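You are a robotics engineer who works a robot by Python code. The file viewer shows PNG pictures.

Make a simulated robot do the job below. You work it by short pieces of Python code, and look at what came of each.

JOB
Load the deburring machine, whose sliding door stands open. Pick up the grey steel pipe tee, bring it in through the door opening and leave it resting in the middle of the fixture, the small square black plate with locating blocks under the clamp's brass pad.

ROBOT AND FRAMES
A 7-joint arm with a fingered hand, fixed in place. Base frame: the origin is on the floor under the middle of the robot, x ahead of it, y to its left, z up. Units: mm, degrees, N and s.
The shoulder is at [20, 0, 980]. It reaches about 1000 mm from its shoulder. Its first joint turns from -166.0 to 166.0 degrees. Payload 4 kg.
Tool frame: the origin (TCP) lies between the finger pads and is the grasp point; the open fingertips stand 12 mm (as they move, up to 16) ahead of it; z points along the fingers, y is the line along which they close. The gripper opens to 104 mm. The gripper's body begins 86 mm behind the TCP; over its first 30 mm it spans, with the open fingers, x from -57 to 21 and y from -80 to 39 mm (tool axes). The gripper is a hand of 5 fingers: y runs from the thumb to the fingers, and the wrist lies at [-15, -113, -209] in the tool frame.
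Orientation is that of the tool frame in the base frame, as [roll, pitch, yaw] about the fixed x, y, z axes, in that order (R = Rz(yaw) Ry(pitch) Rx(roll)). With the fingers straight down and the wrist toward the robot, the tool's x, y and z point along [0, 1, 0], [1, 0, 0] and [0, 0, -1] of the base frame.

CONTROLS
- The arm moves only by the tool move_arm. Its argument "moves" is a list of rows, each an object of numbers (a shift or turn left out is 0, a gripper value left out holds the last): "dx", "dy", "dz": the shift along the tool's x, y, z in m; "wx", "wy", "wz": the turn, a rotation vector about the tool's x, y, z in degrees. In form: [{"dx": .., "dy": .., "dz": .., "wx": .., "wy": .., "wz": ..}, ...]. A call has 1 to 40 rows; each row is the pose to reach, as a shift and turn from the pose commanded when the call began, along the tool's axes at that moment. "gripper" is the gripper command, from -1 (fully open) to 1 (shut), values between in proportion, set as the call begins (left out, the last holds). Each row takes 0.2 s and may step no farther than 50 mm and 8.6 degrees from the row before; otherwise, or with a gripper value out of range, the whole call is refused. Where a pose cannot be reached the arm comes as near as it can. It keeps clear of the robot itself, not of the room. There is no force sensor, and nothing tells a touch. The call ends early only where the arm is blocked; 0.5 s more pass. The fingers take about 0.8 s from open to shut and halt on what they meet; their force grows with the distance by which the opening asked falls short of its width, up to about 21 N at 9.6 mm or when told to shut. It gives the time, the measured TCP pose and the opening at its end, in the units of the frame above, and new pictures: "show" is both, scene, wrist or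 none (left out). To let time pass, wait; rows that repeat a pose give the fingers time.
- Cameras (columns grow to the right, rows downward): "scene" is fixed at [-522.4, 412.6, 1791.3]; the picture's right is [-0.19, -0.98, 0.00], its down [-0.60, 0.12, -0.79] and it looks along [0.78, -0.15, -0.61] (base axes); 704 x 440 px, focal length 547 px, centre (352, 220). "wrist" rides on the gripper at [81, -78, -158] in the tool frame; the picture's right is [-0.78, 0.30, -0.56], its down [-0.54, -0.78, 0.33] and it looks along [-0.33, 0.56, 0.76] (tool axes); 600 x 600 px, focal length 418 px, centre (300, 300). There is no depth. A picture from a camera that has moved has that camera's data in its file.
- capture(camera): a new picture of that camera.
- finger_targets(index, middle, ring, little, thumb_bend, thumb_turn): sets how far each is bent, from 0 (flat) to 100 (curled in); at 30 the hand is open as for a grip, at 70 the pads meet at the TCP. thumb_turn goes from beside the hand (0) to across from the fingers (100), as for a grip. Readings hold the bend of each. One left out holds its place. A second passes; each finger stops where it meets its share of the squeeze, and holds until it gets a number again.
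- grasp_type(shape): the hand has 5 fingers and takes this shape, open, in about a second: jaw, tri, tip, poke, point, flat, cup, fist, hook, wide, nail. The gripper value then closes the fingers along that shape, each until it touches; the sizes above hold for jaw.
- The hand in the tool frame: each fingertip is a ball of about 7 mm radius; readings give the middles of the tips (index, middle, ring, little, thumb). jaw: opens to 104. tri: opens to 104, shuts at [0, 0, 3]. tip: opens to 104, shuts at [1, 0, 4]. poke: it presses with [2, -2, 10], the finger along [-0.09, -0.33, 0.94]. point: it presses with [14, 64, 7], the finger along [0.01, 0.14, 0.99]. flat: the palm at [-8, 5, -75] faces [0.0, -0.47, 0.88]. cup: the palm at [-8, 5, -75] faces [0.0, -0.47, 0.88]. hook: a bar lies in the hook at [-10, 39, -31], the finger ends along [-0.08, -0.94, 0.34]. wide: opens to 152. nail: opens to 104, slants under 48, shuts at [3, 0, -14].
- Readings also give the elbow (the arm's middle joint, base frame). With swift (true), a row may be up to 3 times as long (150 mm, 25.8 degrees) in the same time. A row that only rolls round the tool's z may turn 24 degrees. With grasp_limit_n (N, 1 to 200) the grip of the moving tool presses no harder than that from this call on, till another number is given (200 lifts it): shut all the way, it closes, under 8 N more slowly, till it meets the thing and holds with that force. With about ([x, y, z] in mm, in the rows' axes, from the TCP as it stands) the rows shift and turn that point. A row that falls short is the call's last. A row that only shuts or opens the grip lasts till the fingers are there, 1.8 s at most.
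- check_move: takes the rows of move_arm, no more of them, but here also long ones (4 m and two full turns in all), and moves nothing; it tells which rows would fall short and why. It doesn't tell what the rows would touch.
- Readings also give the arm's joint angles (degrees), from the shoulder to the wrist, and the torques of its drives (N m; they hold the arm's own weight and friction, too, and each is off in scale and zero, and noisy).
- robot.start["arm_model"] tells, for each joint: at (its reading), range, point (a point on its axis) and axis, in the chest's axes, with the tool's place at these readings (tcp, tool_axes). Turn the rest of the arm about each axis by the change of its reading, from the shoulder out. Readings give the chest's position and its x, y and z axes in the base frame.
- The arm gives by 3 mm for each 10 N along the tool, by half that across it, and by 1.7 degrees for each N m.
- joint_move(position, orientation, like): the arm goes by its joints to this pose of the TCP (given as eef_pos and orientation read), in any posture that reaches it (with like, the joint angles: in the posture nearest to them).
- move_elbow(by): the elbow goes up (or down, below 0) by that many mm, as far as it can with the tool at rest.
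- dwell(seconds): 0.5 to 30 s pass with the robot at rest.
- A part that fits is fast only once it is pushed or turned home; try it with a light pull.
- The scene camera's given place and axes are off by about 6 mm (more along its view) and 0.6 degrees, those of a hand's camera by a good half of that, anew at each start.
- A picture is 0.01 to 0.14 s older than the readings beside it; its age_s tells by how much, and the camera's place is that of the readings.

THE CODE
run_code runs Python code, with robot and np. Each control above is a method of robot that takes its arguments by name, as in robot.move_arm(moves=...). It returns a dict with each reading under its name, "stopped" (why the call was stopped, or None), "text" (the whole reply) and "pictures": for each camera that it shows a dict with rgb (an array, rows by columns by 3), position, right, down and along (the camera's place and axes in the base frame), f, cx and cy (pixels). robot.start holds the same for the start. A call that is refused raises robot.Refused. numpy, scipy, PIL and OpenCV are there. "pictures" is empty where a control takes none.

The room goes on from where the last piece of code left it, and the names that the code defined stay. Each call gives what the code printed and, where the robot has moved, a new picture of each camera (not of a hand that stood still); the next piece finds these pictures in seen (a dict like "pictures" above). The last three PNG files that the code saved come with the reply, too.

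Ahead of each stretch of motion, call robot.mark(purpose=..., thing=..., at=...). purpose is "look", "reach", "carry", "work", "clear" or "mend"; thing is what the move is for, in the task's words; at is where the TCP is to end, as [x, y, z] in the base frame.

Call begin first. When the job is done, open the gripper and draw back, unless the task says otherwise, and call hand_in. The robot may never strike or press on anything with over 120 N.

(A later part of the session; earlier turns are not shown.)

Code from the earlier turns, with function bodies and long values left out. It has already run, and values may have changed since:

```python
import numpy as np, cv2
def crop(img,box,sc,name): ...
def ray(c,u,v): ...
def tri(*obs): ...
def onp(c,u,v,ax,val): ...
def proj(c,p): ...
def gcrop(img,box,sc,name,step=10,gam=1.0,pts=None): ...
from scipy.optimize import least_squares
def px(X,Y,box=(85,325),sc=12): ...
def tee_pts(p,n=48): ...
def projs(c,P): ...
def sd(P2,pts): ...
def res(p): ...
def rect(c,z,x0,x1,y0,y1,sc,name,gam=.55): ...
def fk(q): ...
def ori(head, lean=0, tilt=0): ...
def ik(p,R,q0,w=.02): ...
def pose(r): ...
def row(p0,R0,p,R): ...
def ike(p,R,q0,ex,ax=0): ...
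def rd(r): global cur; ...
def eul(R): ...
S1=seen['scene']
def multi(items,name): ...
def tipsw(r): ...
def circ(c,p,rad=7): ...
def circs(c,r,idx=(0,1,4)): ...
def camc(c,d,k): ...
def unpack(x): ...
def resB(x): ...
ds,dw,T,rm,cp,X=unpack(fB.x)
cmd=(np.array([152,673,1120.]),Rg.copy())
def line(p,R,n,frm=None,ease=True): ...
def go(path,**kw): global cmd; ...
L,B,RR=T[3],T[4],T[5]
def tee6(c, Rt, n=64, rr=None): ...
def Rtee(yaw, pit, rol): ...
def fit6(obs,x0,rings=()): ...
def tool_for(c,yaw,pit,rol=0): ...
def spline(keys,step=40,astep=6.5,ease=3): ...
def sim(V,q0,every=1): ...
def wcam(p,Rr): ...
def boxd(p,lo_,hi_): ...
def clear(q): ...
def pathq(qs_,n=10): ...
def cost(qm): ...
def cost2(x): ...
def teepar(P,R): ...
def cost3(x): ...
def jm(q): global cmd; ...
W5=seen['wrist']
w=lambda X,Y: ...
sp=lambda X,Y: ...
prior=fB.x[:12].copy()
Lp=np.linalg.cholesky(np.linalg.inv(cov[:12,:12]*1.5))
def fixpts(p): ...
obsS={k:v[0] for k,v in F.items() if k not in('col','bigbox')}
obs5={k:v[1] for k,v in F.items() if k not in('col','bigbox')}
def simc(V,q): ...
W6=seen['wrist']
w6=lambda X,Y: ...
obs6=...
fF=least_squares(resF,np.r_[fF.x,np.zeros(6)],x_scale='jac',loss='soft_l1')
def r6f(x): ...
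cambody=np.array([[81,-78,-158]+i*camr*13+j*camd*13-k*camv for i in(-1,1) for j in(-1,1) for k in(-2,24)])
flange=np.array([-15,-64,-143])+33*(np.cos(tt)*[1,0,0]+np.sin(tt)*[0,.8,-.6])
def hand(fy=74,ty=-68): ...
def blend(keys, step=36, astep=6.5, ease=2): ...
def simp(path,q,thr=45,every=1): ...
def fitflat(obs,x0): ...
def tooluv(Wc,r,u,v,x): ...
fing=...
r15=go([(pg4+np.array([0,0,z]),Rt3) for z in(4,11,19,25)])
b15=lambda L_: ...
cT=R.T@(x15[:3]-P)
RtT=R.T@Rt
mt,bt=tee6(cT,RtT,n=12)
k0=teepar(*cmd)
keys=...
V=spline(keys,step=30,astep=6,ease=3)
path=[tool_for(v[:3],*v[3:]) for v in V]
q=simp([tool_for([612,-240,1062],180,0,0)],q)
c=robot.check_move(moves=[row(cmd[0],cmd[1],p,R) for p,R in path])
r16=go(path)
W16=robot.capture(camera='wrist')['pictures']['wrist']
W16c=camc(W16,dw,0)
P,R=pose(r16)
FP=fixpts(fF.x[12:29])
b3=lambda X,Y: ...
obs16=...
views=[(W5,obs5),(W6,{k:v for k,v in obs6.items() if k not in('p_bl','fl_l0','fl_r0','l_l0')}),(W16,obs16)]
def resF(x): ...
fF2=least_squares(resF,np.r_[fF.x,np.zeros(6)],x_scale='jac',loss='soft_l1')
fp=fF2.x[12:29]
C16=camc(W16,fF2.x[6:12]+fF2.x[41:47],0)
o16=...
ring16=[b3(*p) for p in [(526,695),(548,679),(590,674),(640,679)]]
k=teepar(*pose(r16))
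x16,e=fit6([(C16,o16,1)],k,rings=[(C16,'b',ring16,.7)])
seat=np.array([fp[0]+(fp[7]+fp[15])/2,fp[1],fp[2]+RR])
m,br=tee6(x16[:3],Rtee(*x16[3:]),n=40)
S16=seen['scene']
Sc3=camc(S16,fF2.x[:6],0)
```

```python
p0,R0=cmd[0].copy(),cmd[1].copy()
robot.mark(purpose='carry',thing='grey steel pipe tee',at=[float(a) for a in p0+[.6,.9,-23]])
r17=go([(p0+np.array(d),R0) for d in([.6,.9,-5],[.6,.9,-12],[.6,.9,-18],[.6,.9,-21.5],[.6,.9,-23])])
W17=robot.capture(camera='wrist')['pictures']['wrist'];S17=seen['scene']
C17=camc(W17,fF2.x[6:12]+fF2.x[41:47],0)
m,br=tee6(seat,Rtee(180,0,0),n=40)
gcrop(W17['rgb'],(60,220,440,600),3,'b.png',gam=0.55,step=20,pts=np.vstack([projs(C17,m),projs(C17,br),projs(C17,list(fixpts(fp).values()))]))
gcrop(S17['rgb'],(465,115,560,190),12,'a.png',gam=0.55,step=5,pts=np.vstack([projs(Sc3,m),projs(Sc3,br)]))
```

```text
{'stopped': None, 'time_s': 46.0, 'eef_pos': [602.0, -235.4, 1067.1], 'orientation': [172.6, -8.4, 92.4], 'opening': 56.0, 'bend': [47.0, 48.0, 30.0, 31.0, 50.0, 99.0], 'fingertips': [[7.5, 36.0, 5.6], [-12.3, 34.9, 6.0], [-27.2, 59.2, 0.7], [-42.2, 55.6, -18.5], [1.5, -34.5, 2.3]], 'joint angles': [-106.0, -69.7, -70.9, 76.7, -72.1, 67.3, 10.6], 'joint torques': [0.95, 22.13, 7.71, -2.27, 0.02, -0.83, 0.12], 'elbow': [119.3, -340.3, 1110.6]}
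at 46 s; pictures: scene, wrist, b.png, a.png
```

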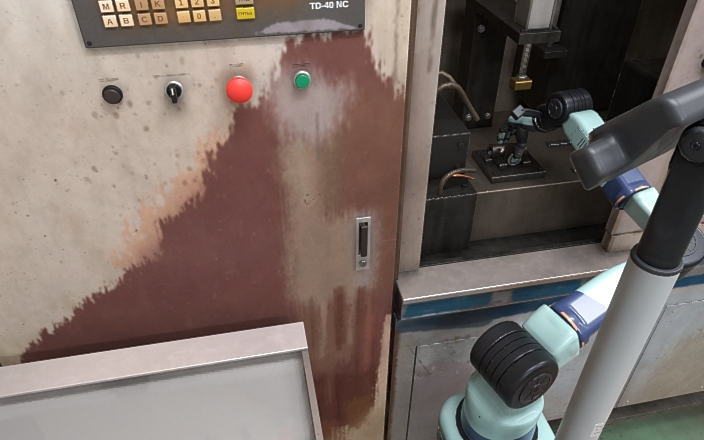

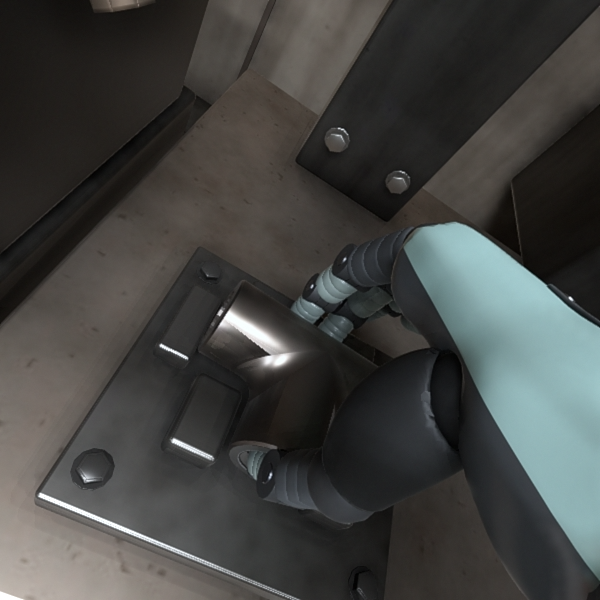

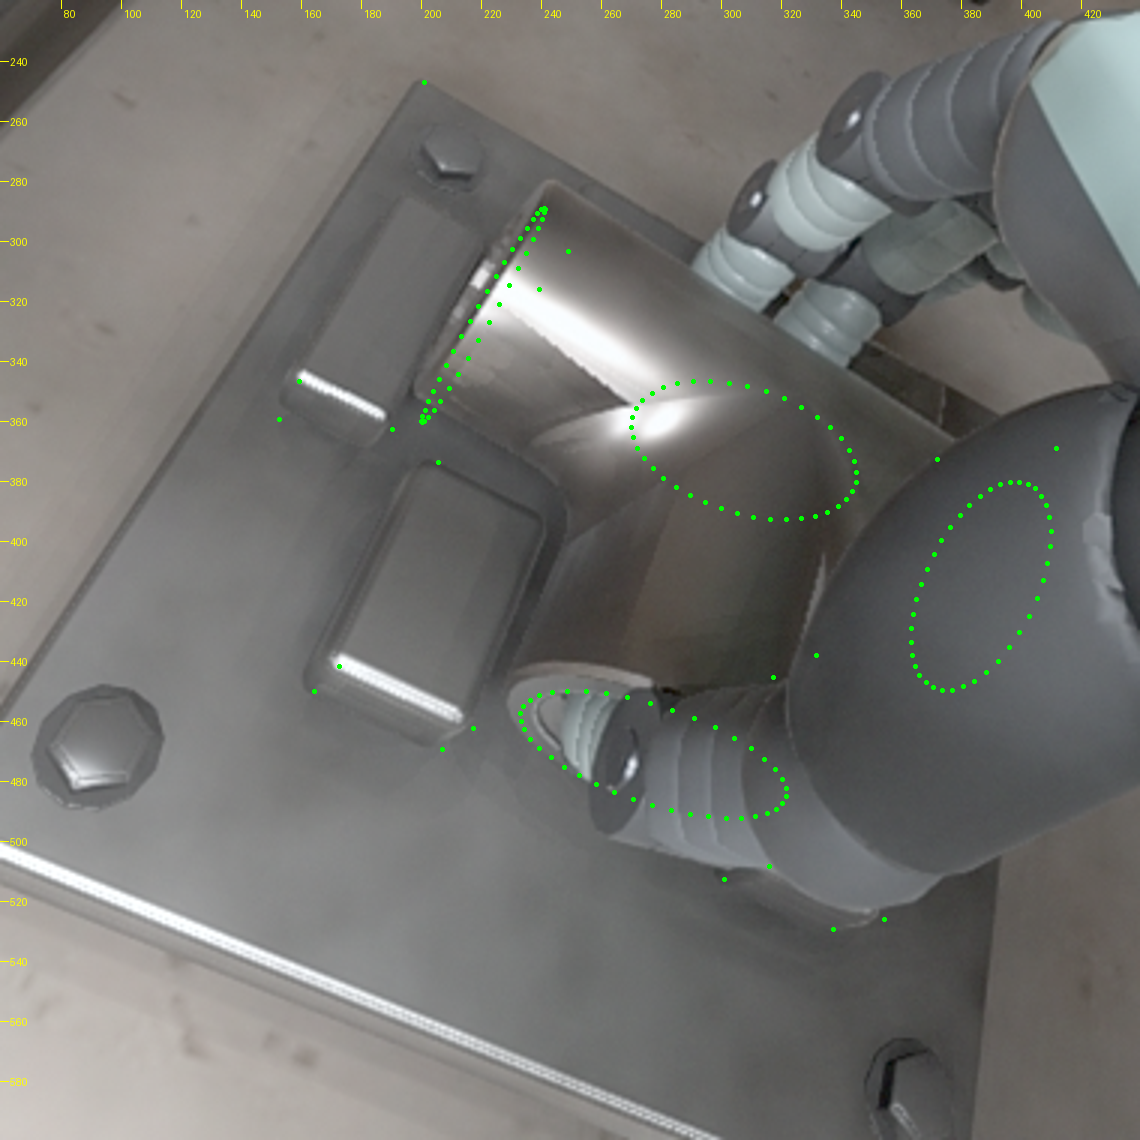

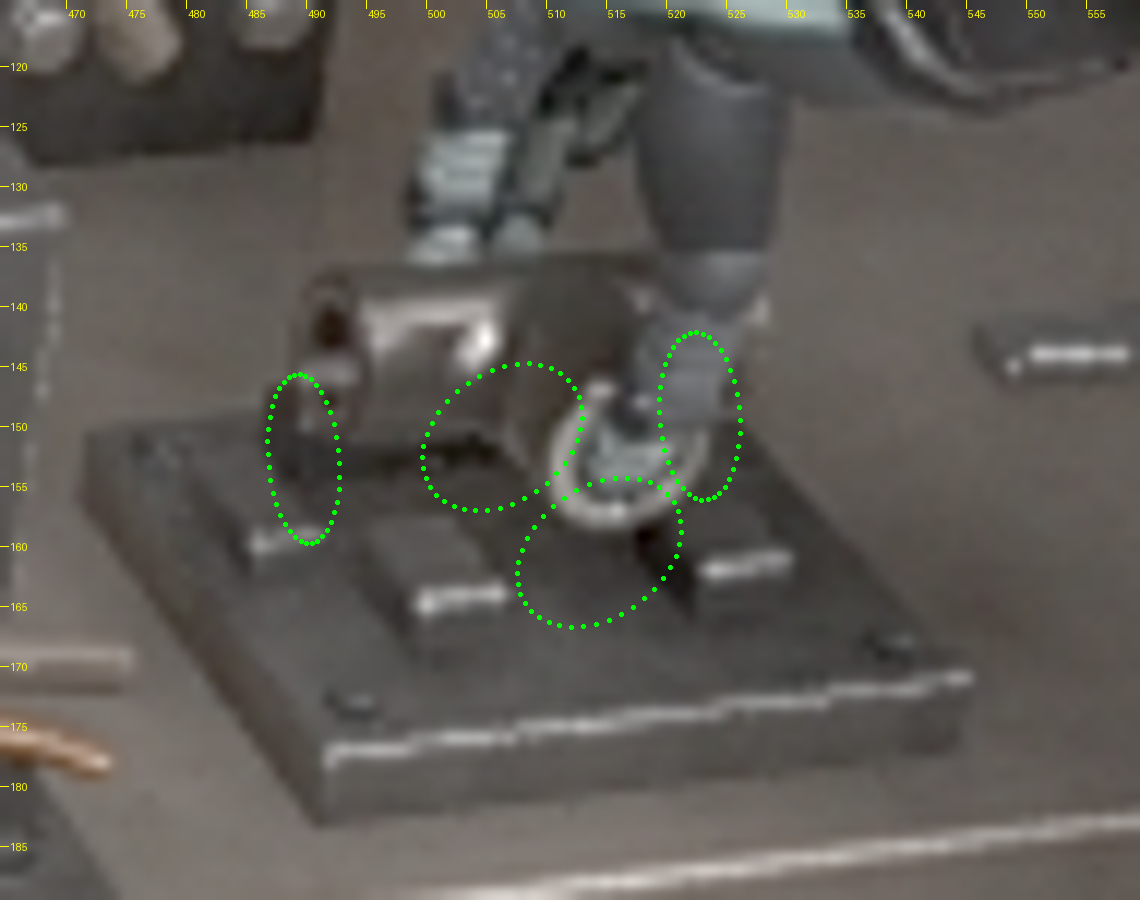

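```python
S17=seen['scene']
m,br=tee6(seat,Rtee(180,0,0),n=40)
gcrop(S17['rgb'],(465,115,560,190),12,'a.png',gam=0.55,step=5,pts=np.vstack([projs(Sc3,m),projs(Sc3,br)]))
obs17={'p_bl':b3(420,78),'p_fl':(34.5,493.5),'l_l':b3(297,374),'l_r':b3(387,417),'fl_l':b3(331,658),'fl_r':b3(466,721),'fl_bl':b3(425,455),'fl_l0':b3(300,686),'fl_r0':b3(436,748)}
Pp=fixpts(fp)
fj=least_squares(lambda d:np.concatenate([d/[.8,.8,.8,.3,.3,.3]]+[proj(camc(W17,fF2.x[6:12]+d,0),Pp[k])-uv for k,uv in obs17.items()]),np.zeros(6),loss='soft_l1')
C17=camc(W17,fF2.x[6:12]+fj.x,0);print(fj.x.round(2).tolist(),np.abs(fj.fun).max())
o17=[b3(*p) for p in [(552,180),(525,205),(470,280),(428,355),(416,392),(470,425),(510,445),(610,217),(692,266),(850,367),(950,436),(550,580),(528,635),(507,692),(518,725),(555,757)]]
ring17=[b3(*p) for p in [(508,688),(530,668),(575,663),(630,672)]]
x17,e=fit6([(C17,o17,1)],np.r_[seat,180,2,0],rings=[(C17,'b',ring17,.7)]);print('tee',x17,'seat',seat,np.abs(e).max())
```

```text
[0.12, 0.44, 0.73, 0.07, 0.06, -0.3] 2.1825304789215068
tee [ 613.4 -239.  1064.3  178.4    2.2   -1.8] seat [ 614.6 -240.9 1059.6] 0.7788226093632602
at 46 s; pictures: a.png
```

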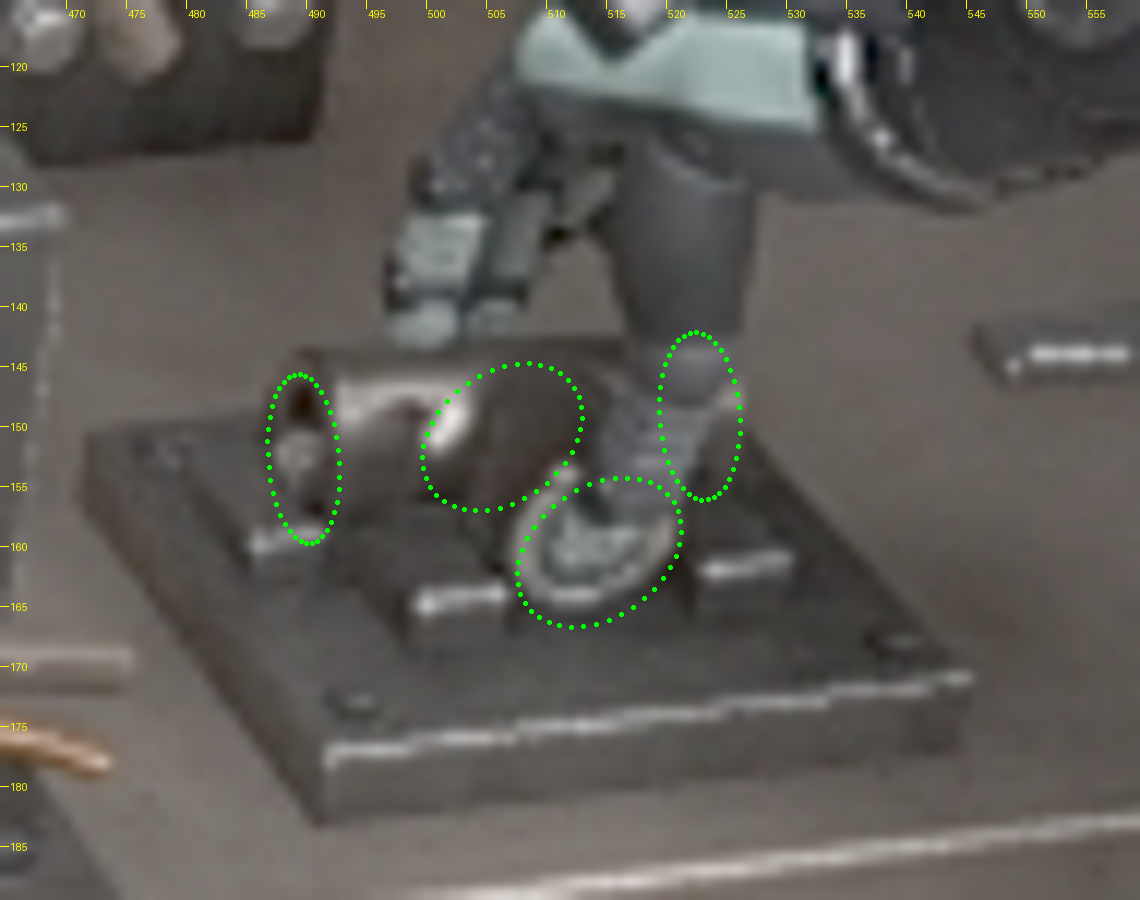

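```python
robot.mark(purpose='clear',thing='grey steel pipe tee',at=[380,-200,1150])
r18=go([cmd],gripper=-1)
W18=robot.capture(camera='wrist')['pictures']['wrist'];S18=robot.capture(camera='scene')['pictures']['scene']
C18=camc(W18,fF2.x[6:12]+fF2.x[41:47],0)
m,br=tee6(seat,Rtee(180,0,0),n=40)
gcrop(W18['rgb'],(60,220,440,600),3,'b.png',gam=0.55,step=20,pts=np.vstack([projs(C18,m),projs(C18,br),projs(C18,list(fixpts(fp).values()))]))
gcrop(S18['rgb'],(465,115,560,190),12,'a.png',gam=0.55,step=5,pts=np.vstack([projs(Sc3,m),projs(Sc3,br)]))
print(tipsw(r18)-seat)
```

```text
{'stopped': None, 'time_s': 51.2, 'eef_pos': [601.7, -234.9, 1065.2], 'orientation': [173.1, -8.6, 92.2], 'opening': 96.4, 'bend': [31.0, 30.0, 30.0, 31.0, 35.0, 97.0], 'fingertips': [[5.8, 56.3, 2.6], [-10.7, 58.4, 4.4], [-27.2, 59.2, 0.7], [-43.6, 56.3, -18.2], [0.0, -59.4, 1.0]], 'joint angles': [-106.0, -69.7, -71.1, 76.8, -72.0, 67.4, 10.8], 'joint torques': [0.43, 22.88, 8.14, -2.38, 0.03, -1.02, 0.06], 'elbow': [120.2, -344.1, 1110.1]}
[[ 43.1  13.3  10.6]
 [ 46.   -2.7   6.6]
 [ 47.  -19.6   7.9]
 [ 42.6 -38.7  23.6]
 [-71.8   4.9  -2.4]]
at 51 s; pictures: scene, wrist, b.png, a.png
```

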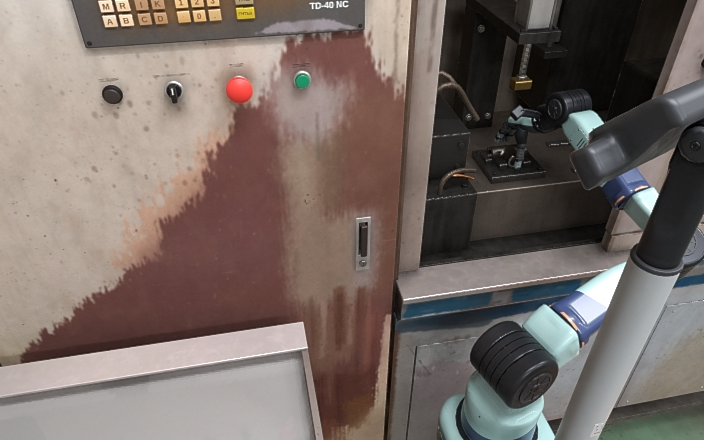

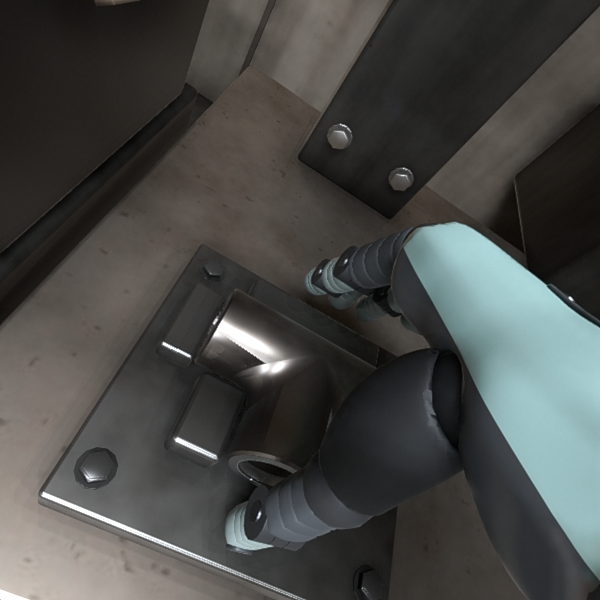

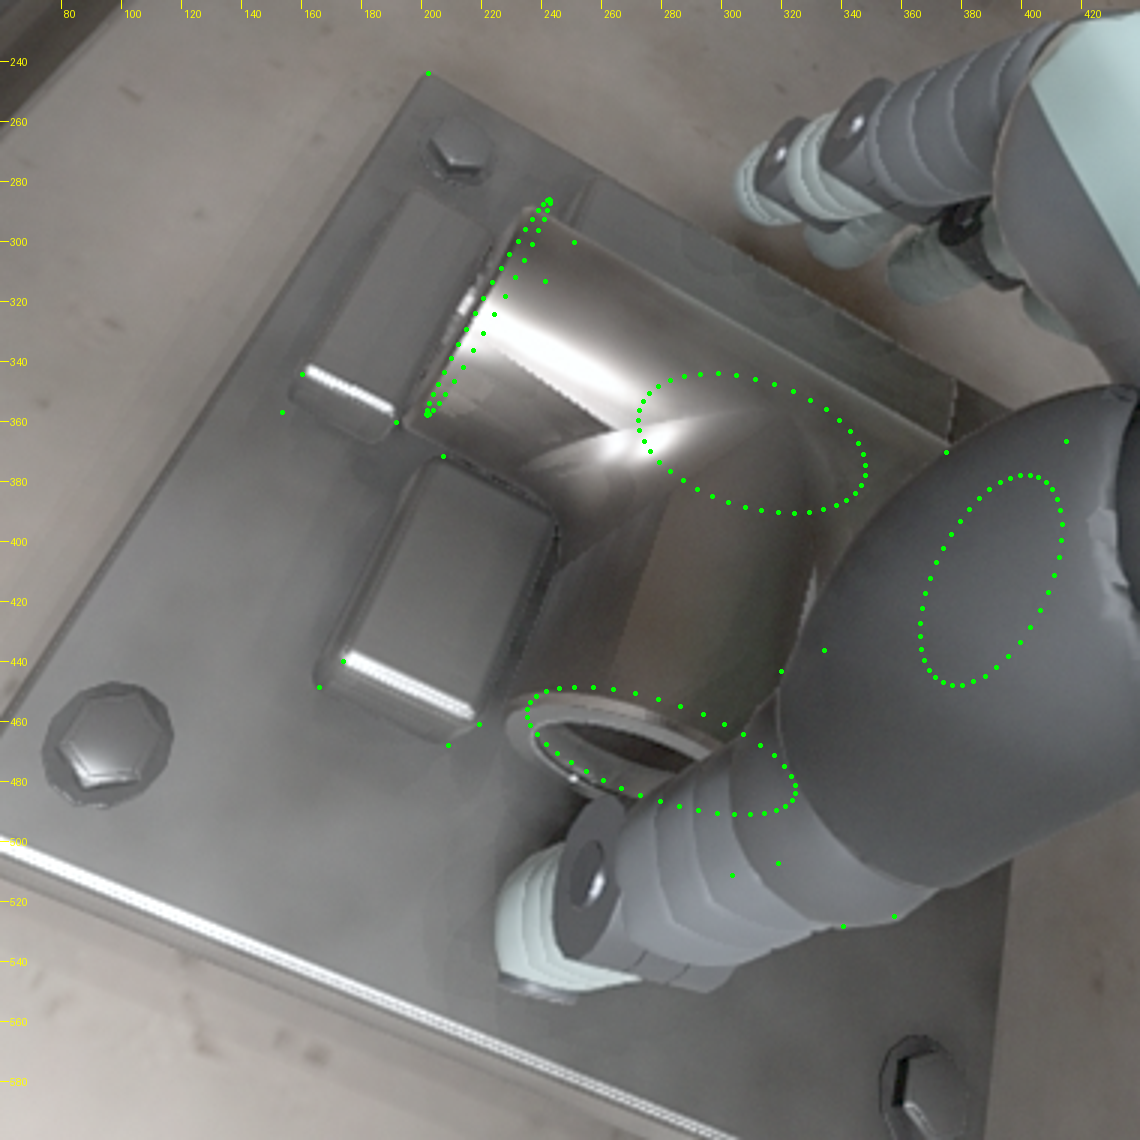

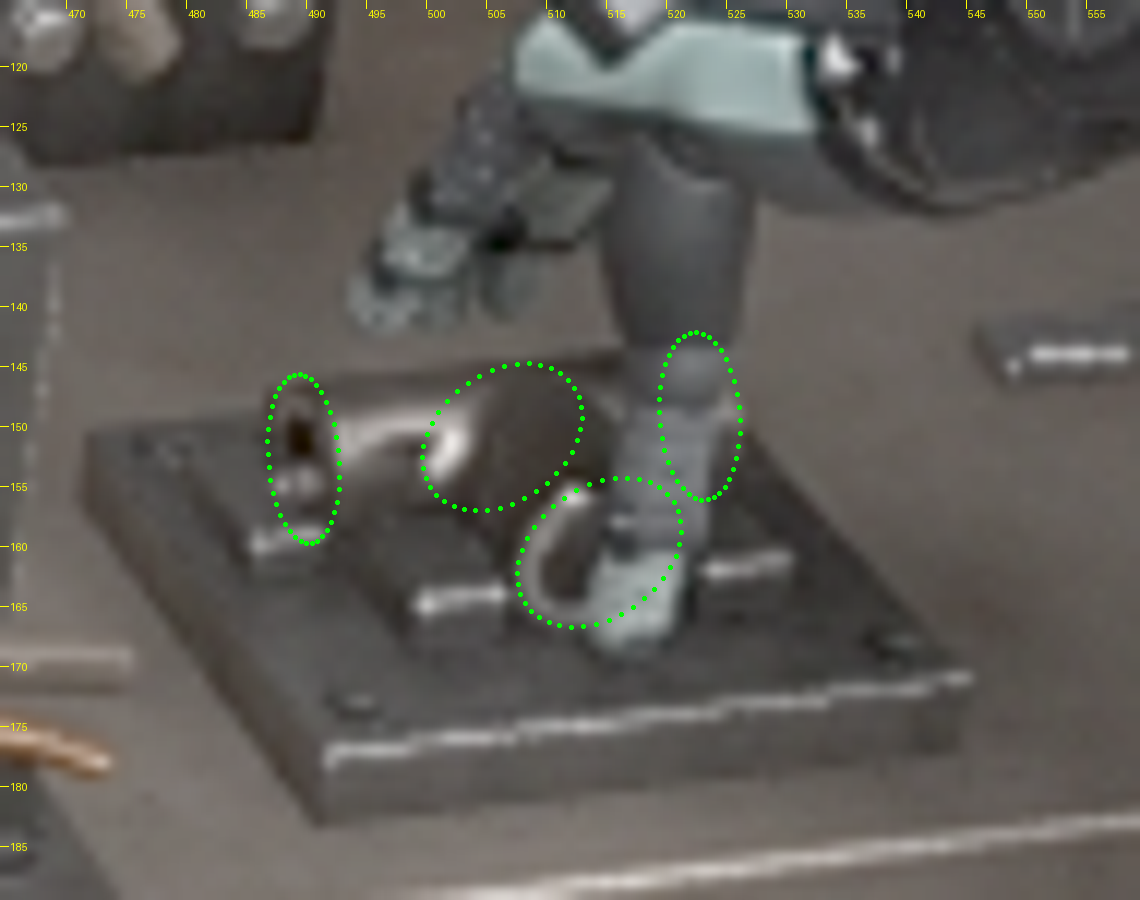

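```python
obs18={'p_bl':b3(426,72),'p_fl':(37.5,491.5),'l_l':b3(303,368),'l_r':b3(396,412),'fl_l':b3(339,654),'fl_r':b3(477,718),'fl_bl':b3(436,452),'fl_l0':b3(310,682),'fl_r0':b3(446,745)}
fj=least_squares(lambda d:np.concatenate([d/[.8,.8,.8,.3,.3,.3]]+[proj(camc(W18,fF2.x[6:12]+d,0),Pp[k])-uv for k,uv in obs18.items()]),np.zeros(6),loss='soft_l1')
C18=camc(W18,fF2.x[6:12]+fj.x,0)
gcrop(W18['rgb'],(180,270,400,500),5,'a.png',gam=0.5)
o18=[b3(*p) for p in [(530,207),(505,232),(450,315),(412,395),(404,423),(440,447),(600,243),(700,300),(820,370),(935,437),(548,600),(520,670),(504,722),(520,757),(570,785),(630,800)]]
ring18=[b3(*p) for p in [(505,718),(528,698),(570,693),(630,701),(700,722)]]
x18,e=fit6([(C18,o18,1)],np.r_[seat,180,0,0],rings=[(C18,'b',ring18,.7)]);print('tee',x18,'seat',seat,np.abs(e).max())
print('flat fit',fitflat([(C18,o18,1)],np.r_[seat,180]))
```

```text
tee [ 612.  -238.6 1058.7  180.5    1.8   -0.5] seat [ 614.6 -240.9 1059.6] 2.622327239997503
flat fit (array([ 611.7, -238.7, 1059.2,  180.5]), array([-0.1, -0.5,  1.1, -0. , -0.5,  1.3,  0.8,  0.6, -0.2, -1. , -0.3,  0.2, -0.7,  1.2,  0.1, -2.6]))
at 51 s; pictures: a.png
```

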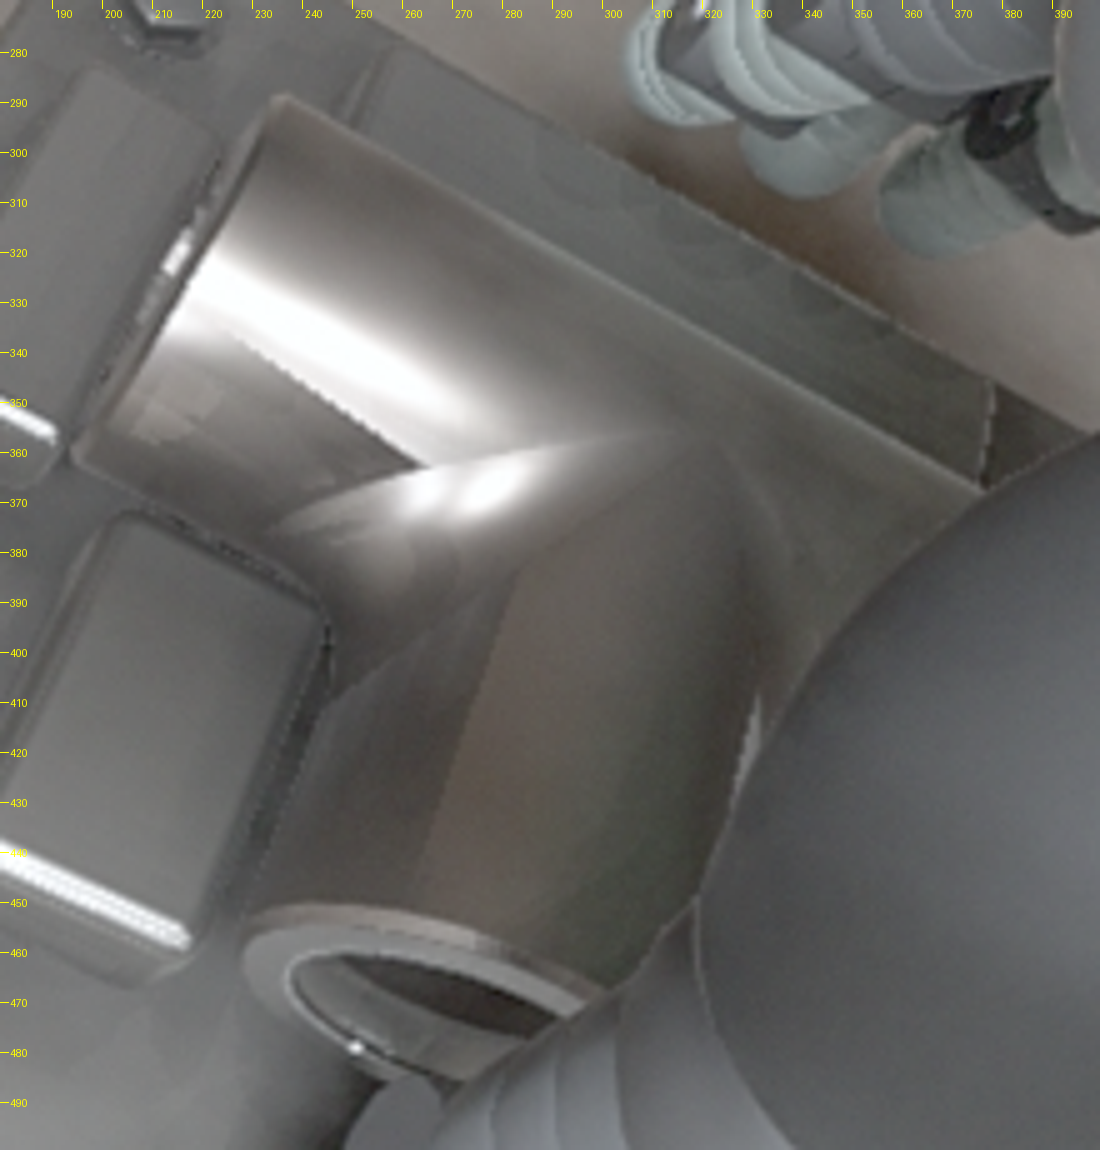

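```python
handpts=np.vstack([cambody,flange,hand(68,-68)[-12:]])
p0,R0=cmd[0].copy(),cmd[1].copy()
keys=[(p0,R0),(p0+[-3,0,22],R0),(p0+[-22,1,38],R0),(np.array([480,-228,1112.]),R0),(np.array([350,-215,1120.]),ori(0,-5,3)),(np.array([238,-205,1125.]),ori(0,0,0))]
path=[(p0+[-1,0,8],R0),(p0+[-3,0,22],R0),(p0+[-12,0,34],R0)]+blend([(p0+[-12,0,34],R0),(p0+[-45,2,42],R0)]+keys[3:],step=42,ease=2)
q=simp(path,r18['joint angles'],thr=70)
c=robot.check_move(moves=[row(cmd[0],cmd[1],p,R) for p,R in path]);print(c['text'])
```

```text
[ 601. -235. 1073.] q [-106.  -69.  -71.   76.  -71.   68.   11.] el [ 120. -341. 1115.] wr [ 466. -285. 1262.] 0.0 {'postR': 23, 'table': 32, 'plate': 12, 'pad': 39, 'beam': 67, 'spindle': 36}
[ 599. -235. 1087.] q [-107.  -68.  -70.   75.  -71.   69.   10.] el [ 121. -338. 1122.] wr [ 464. -285. 1276.] 0.0 {'postR': 25, 'table': 46, 'plate': 26, 'pad': 38, 'beam': 56, 'spindle': 41}
[ 590. -235. 1099.] q [-106.  -67.  -69.   75.  -70.   71.   10.] el [ 115. -337. 1127.] wr [ 455. -285. 1288.] 0.0 {'postR': 28, 'table': 58, 'plate': 38, 'pad': 46, 'beam': 52, 'spindle': 43}
[ 571. -234. 1104.] q [-103.  -67.  -67.   77.  -69.   71.   11.] el [  98. -341. 1129.] wr [ 436. -283. 1294.] 0.0 {'postR': 30, 'table': 64, 'plate': 50, 'pad': 41, 'beam': 62, 'spindle': 45}
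[ 532. -231. 1109.] q [-97. -67. -64.  83. -68.  72.  13.] el [  63. -347. 1128.] wr [ 397. -281. 1299.] 0.0 {'postR': 35, 'plate': 62, 'pad': 50, 'spindle': 48}
[ 493. -229. 1111.] q [-91. -68. -60.  89. -66.  73.  14.] el [  29. -351. 1125.] wr [ 357. -279. 1301.] 0.0 {'postR': 43, 'plate': 65, 'spindle': 51}
[ 454. -226. 1114.] q [-86. -68. -57.  94. -64.  75.  15.] el [  -5. -352. 1121.] wr [ 319. -274. 1304.] 0.0 {'postR': 58, 'plate': 67, 'spindle': 61}
[ 415. -222. 1116.] q [-81. -68. -53.  98. -63.  77.  16.] el [ -36. -348. 1121.] wr [ 283. -265. 1310.] 0.0 {}
[ 375. -218. 1119.] q [-76. -68. -50. 102. -61.  80.  16.] el [ -65. -342. 1121.] wr [ 249. -254. 1317.] 0.0 {}
[ 336. -214. 1121.] q [-71. -69. -45. 105. -59.  83.  16.] el [ -93. -336. 1118.] wr [ 213. -245. 1323.] 0.0 {}
[ 297. -210. 1123.] q [-67. -70. -41. 108. -57.  87.  16.] el [-121. -328. 1111.] wr [ 178. -235. 1328.] 0.0 {}
[ 258. -207. 1124.] q [-62. -71. -37. 110. -55.  91.  15.] el [-147. -318. 1104.] wr [ 142. -225. 1332.] 0.0 {}
[ 238. -205. 1125.] q [-60. -72. -34. 111. -54.  93.  14.] el [-159. -313. 1099.] wr [ 125. -220. 1334.] 0.0 {}
every row is in reach
fingertips at the last pose, as now bent (base frame): [[295.0, -199.0, 1122.0], [297.0, -216.0, 1121.0], [298.0, -232.0, 1124.0], [294.0, -248.0, 1144.0], [179.0, -205.0, 1124.0]]
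at 53 s; pictures: scene, wrist
```

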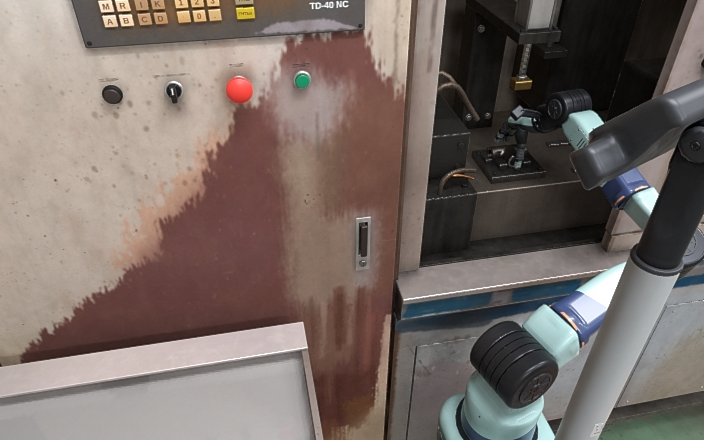

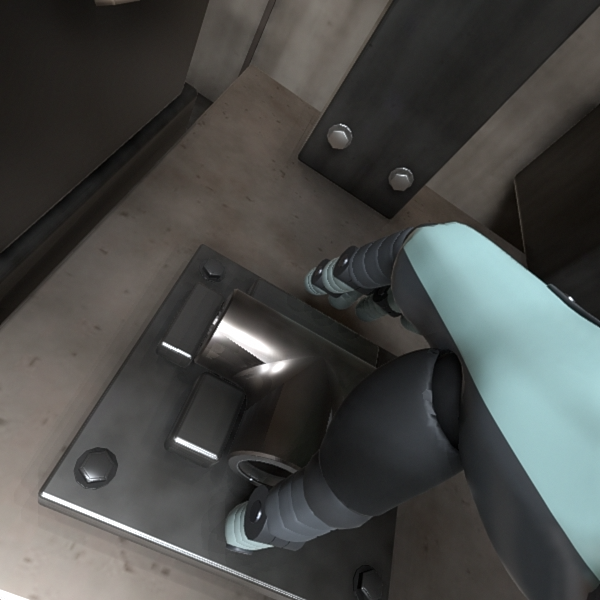

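```python
robot.mark(purpose='clear',thing='grey steel pipe tee',at=[238,-205,1125])
r19=go(path)
S19=robot.capture(camera='scene')['pictures']['scene'];W19=robot.capture(camera='wrist')['pictures']['wrist']
m,br=tee6(np.array([611.7,-238.7,1059.6]),Rtee(180.5,0,0),n=24)
gcrop(S19['rgb'],(465,115,560,190),12,'a.png',gam=0.55,step=5,pts=np.vstack([projs(Sc3,m),projs(Sc3,br)]))
print(proj(camc(W19,dw,0),seat))
```

```text
{'stopped': None, 'time_s': 56.7, 'eef_pos': [238.6, -204.6, 1124.5], 'orientation': [179.8, 0.1, 90.0], 'opening': 96.4, 'bend': [31.0, 30.0, 30.0, 31.0, 35.0, 97.0], 'fingertips': [[5.8, 56.3, 2.6], [-10.7, 58.4, 4.4], [-27.2, 59.2, 0.7], [-43.6, 56.3, -18.2], [0.0, -59.4, 1.0]], 'joint angles': [-57.9, -70.5, -35.3, 111.6, -52.3, 90.2, 13.0], 'joint torques': [0.49, 16.33, 4.67, -5.88, -0.1, -0.8, 0.02], 'elbow': [-171.5, -302.0, 1103.2]}
[392.7 103.8]
at 57 s; pictures: scene, wrist, a.png
```

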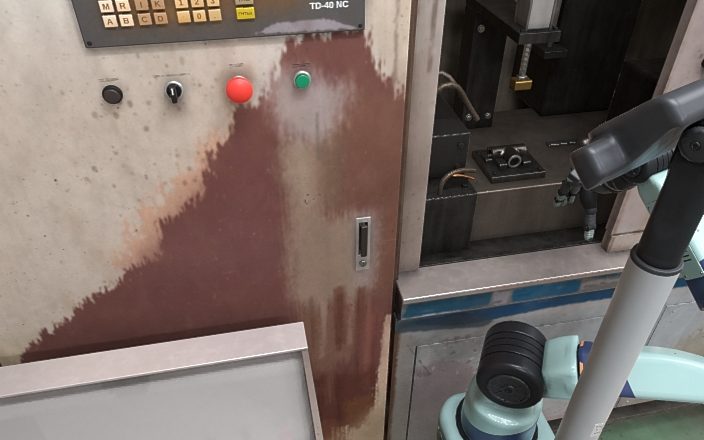

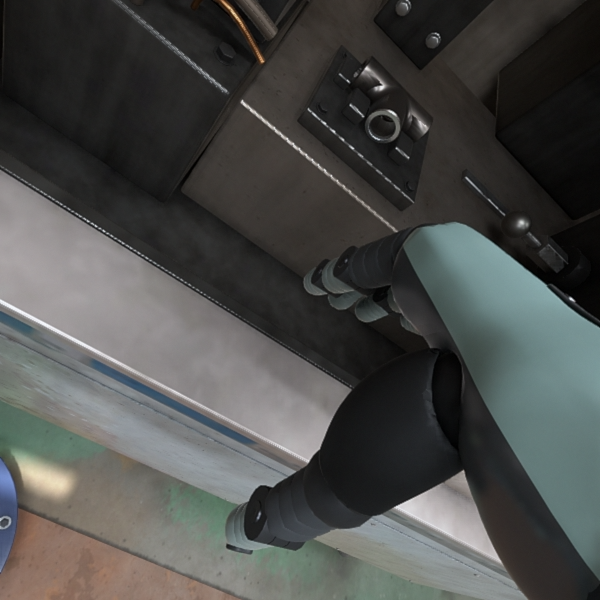

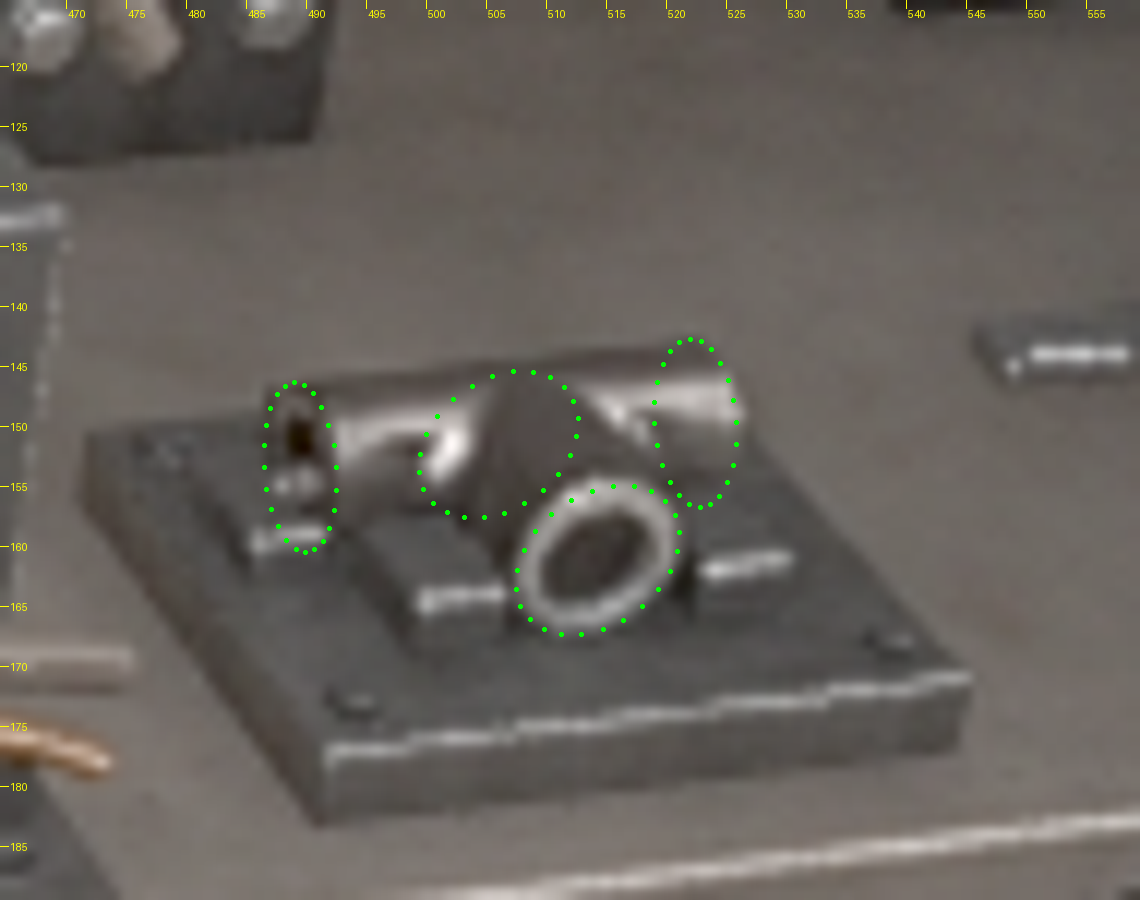

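Request:
hand_in()

```text
Handed in.
```

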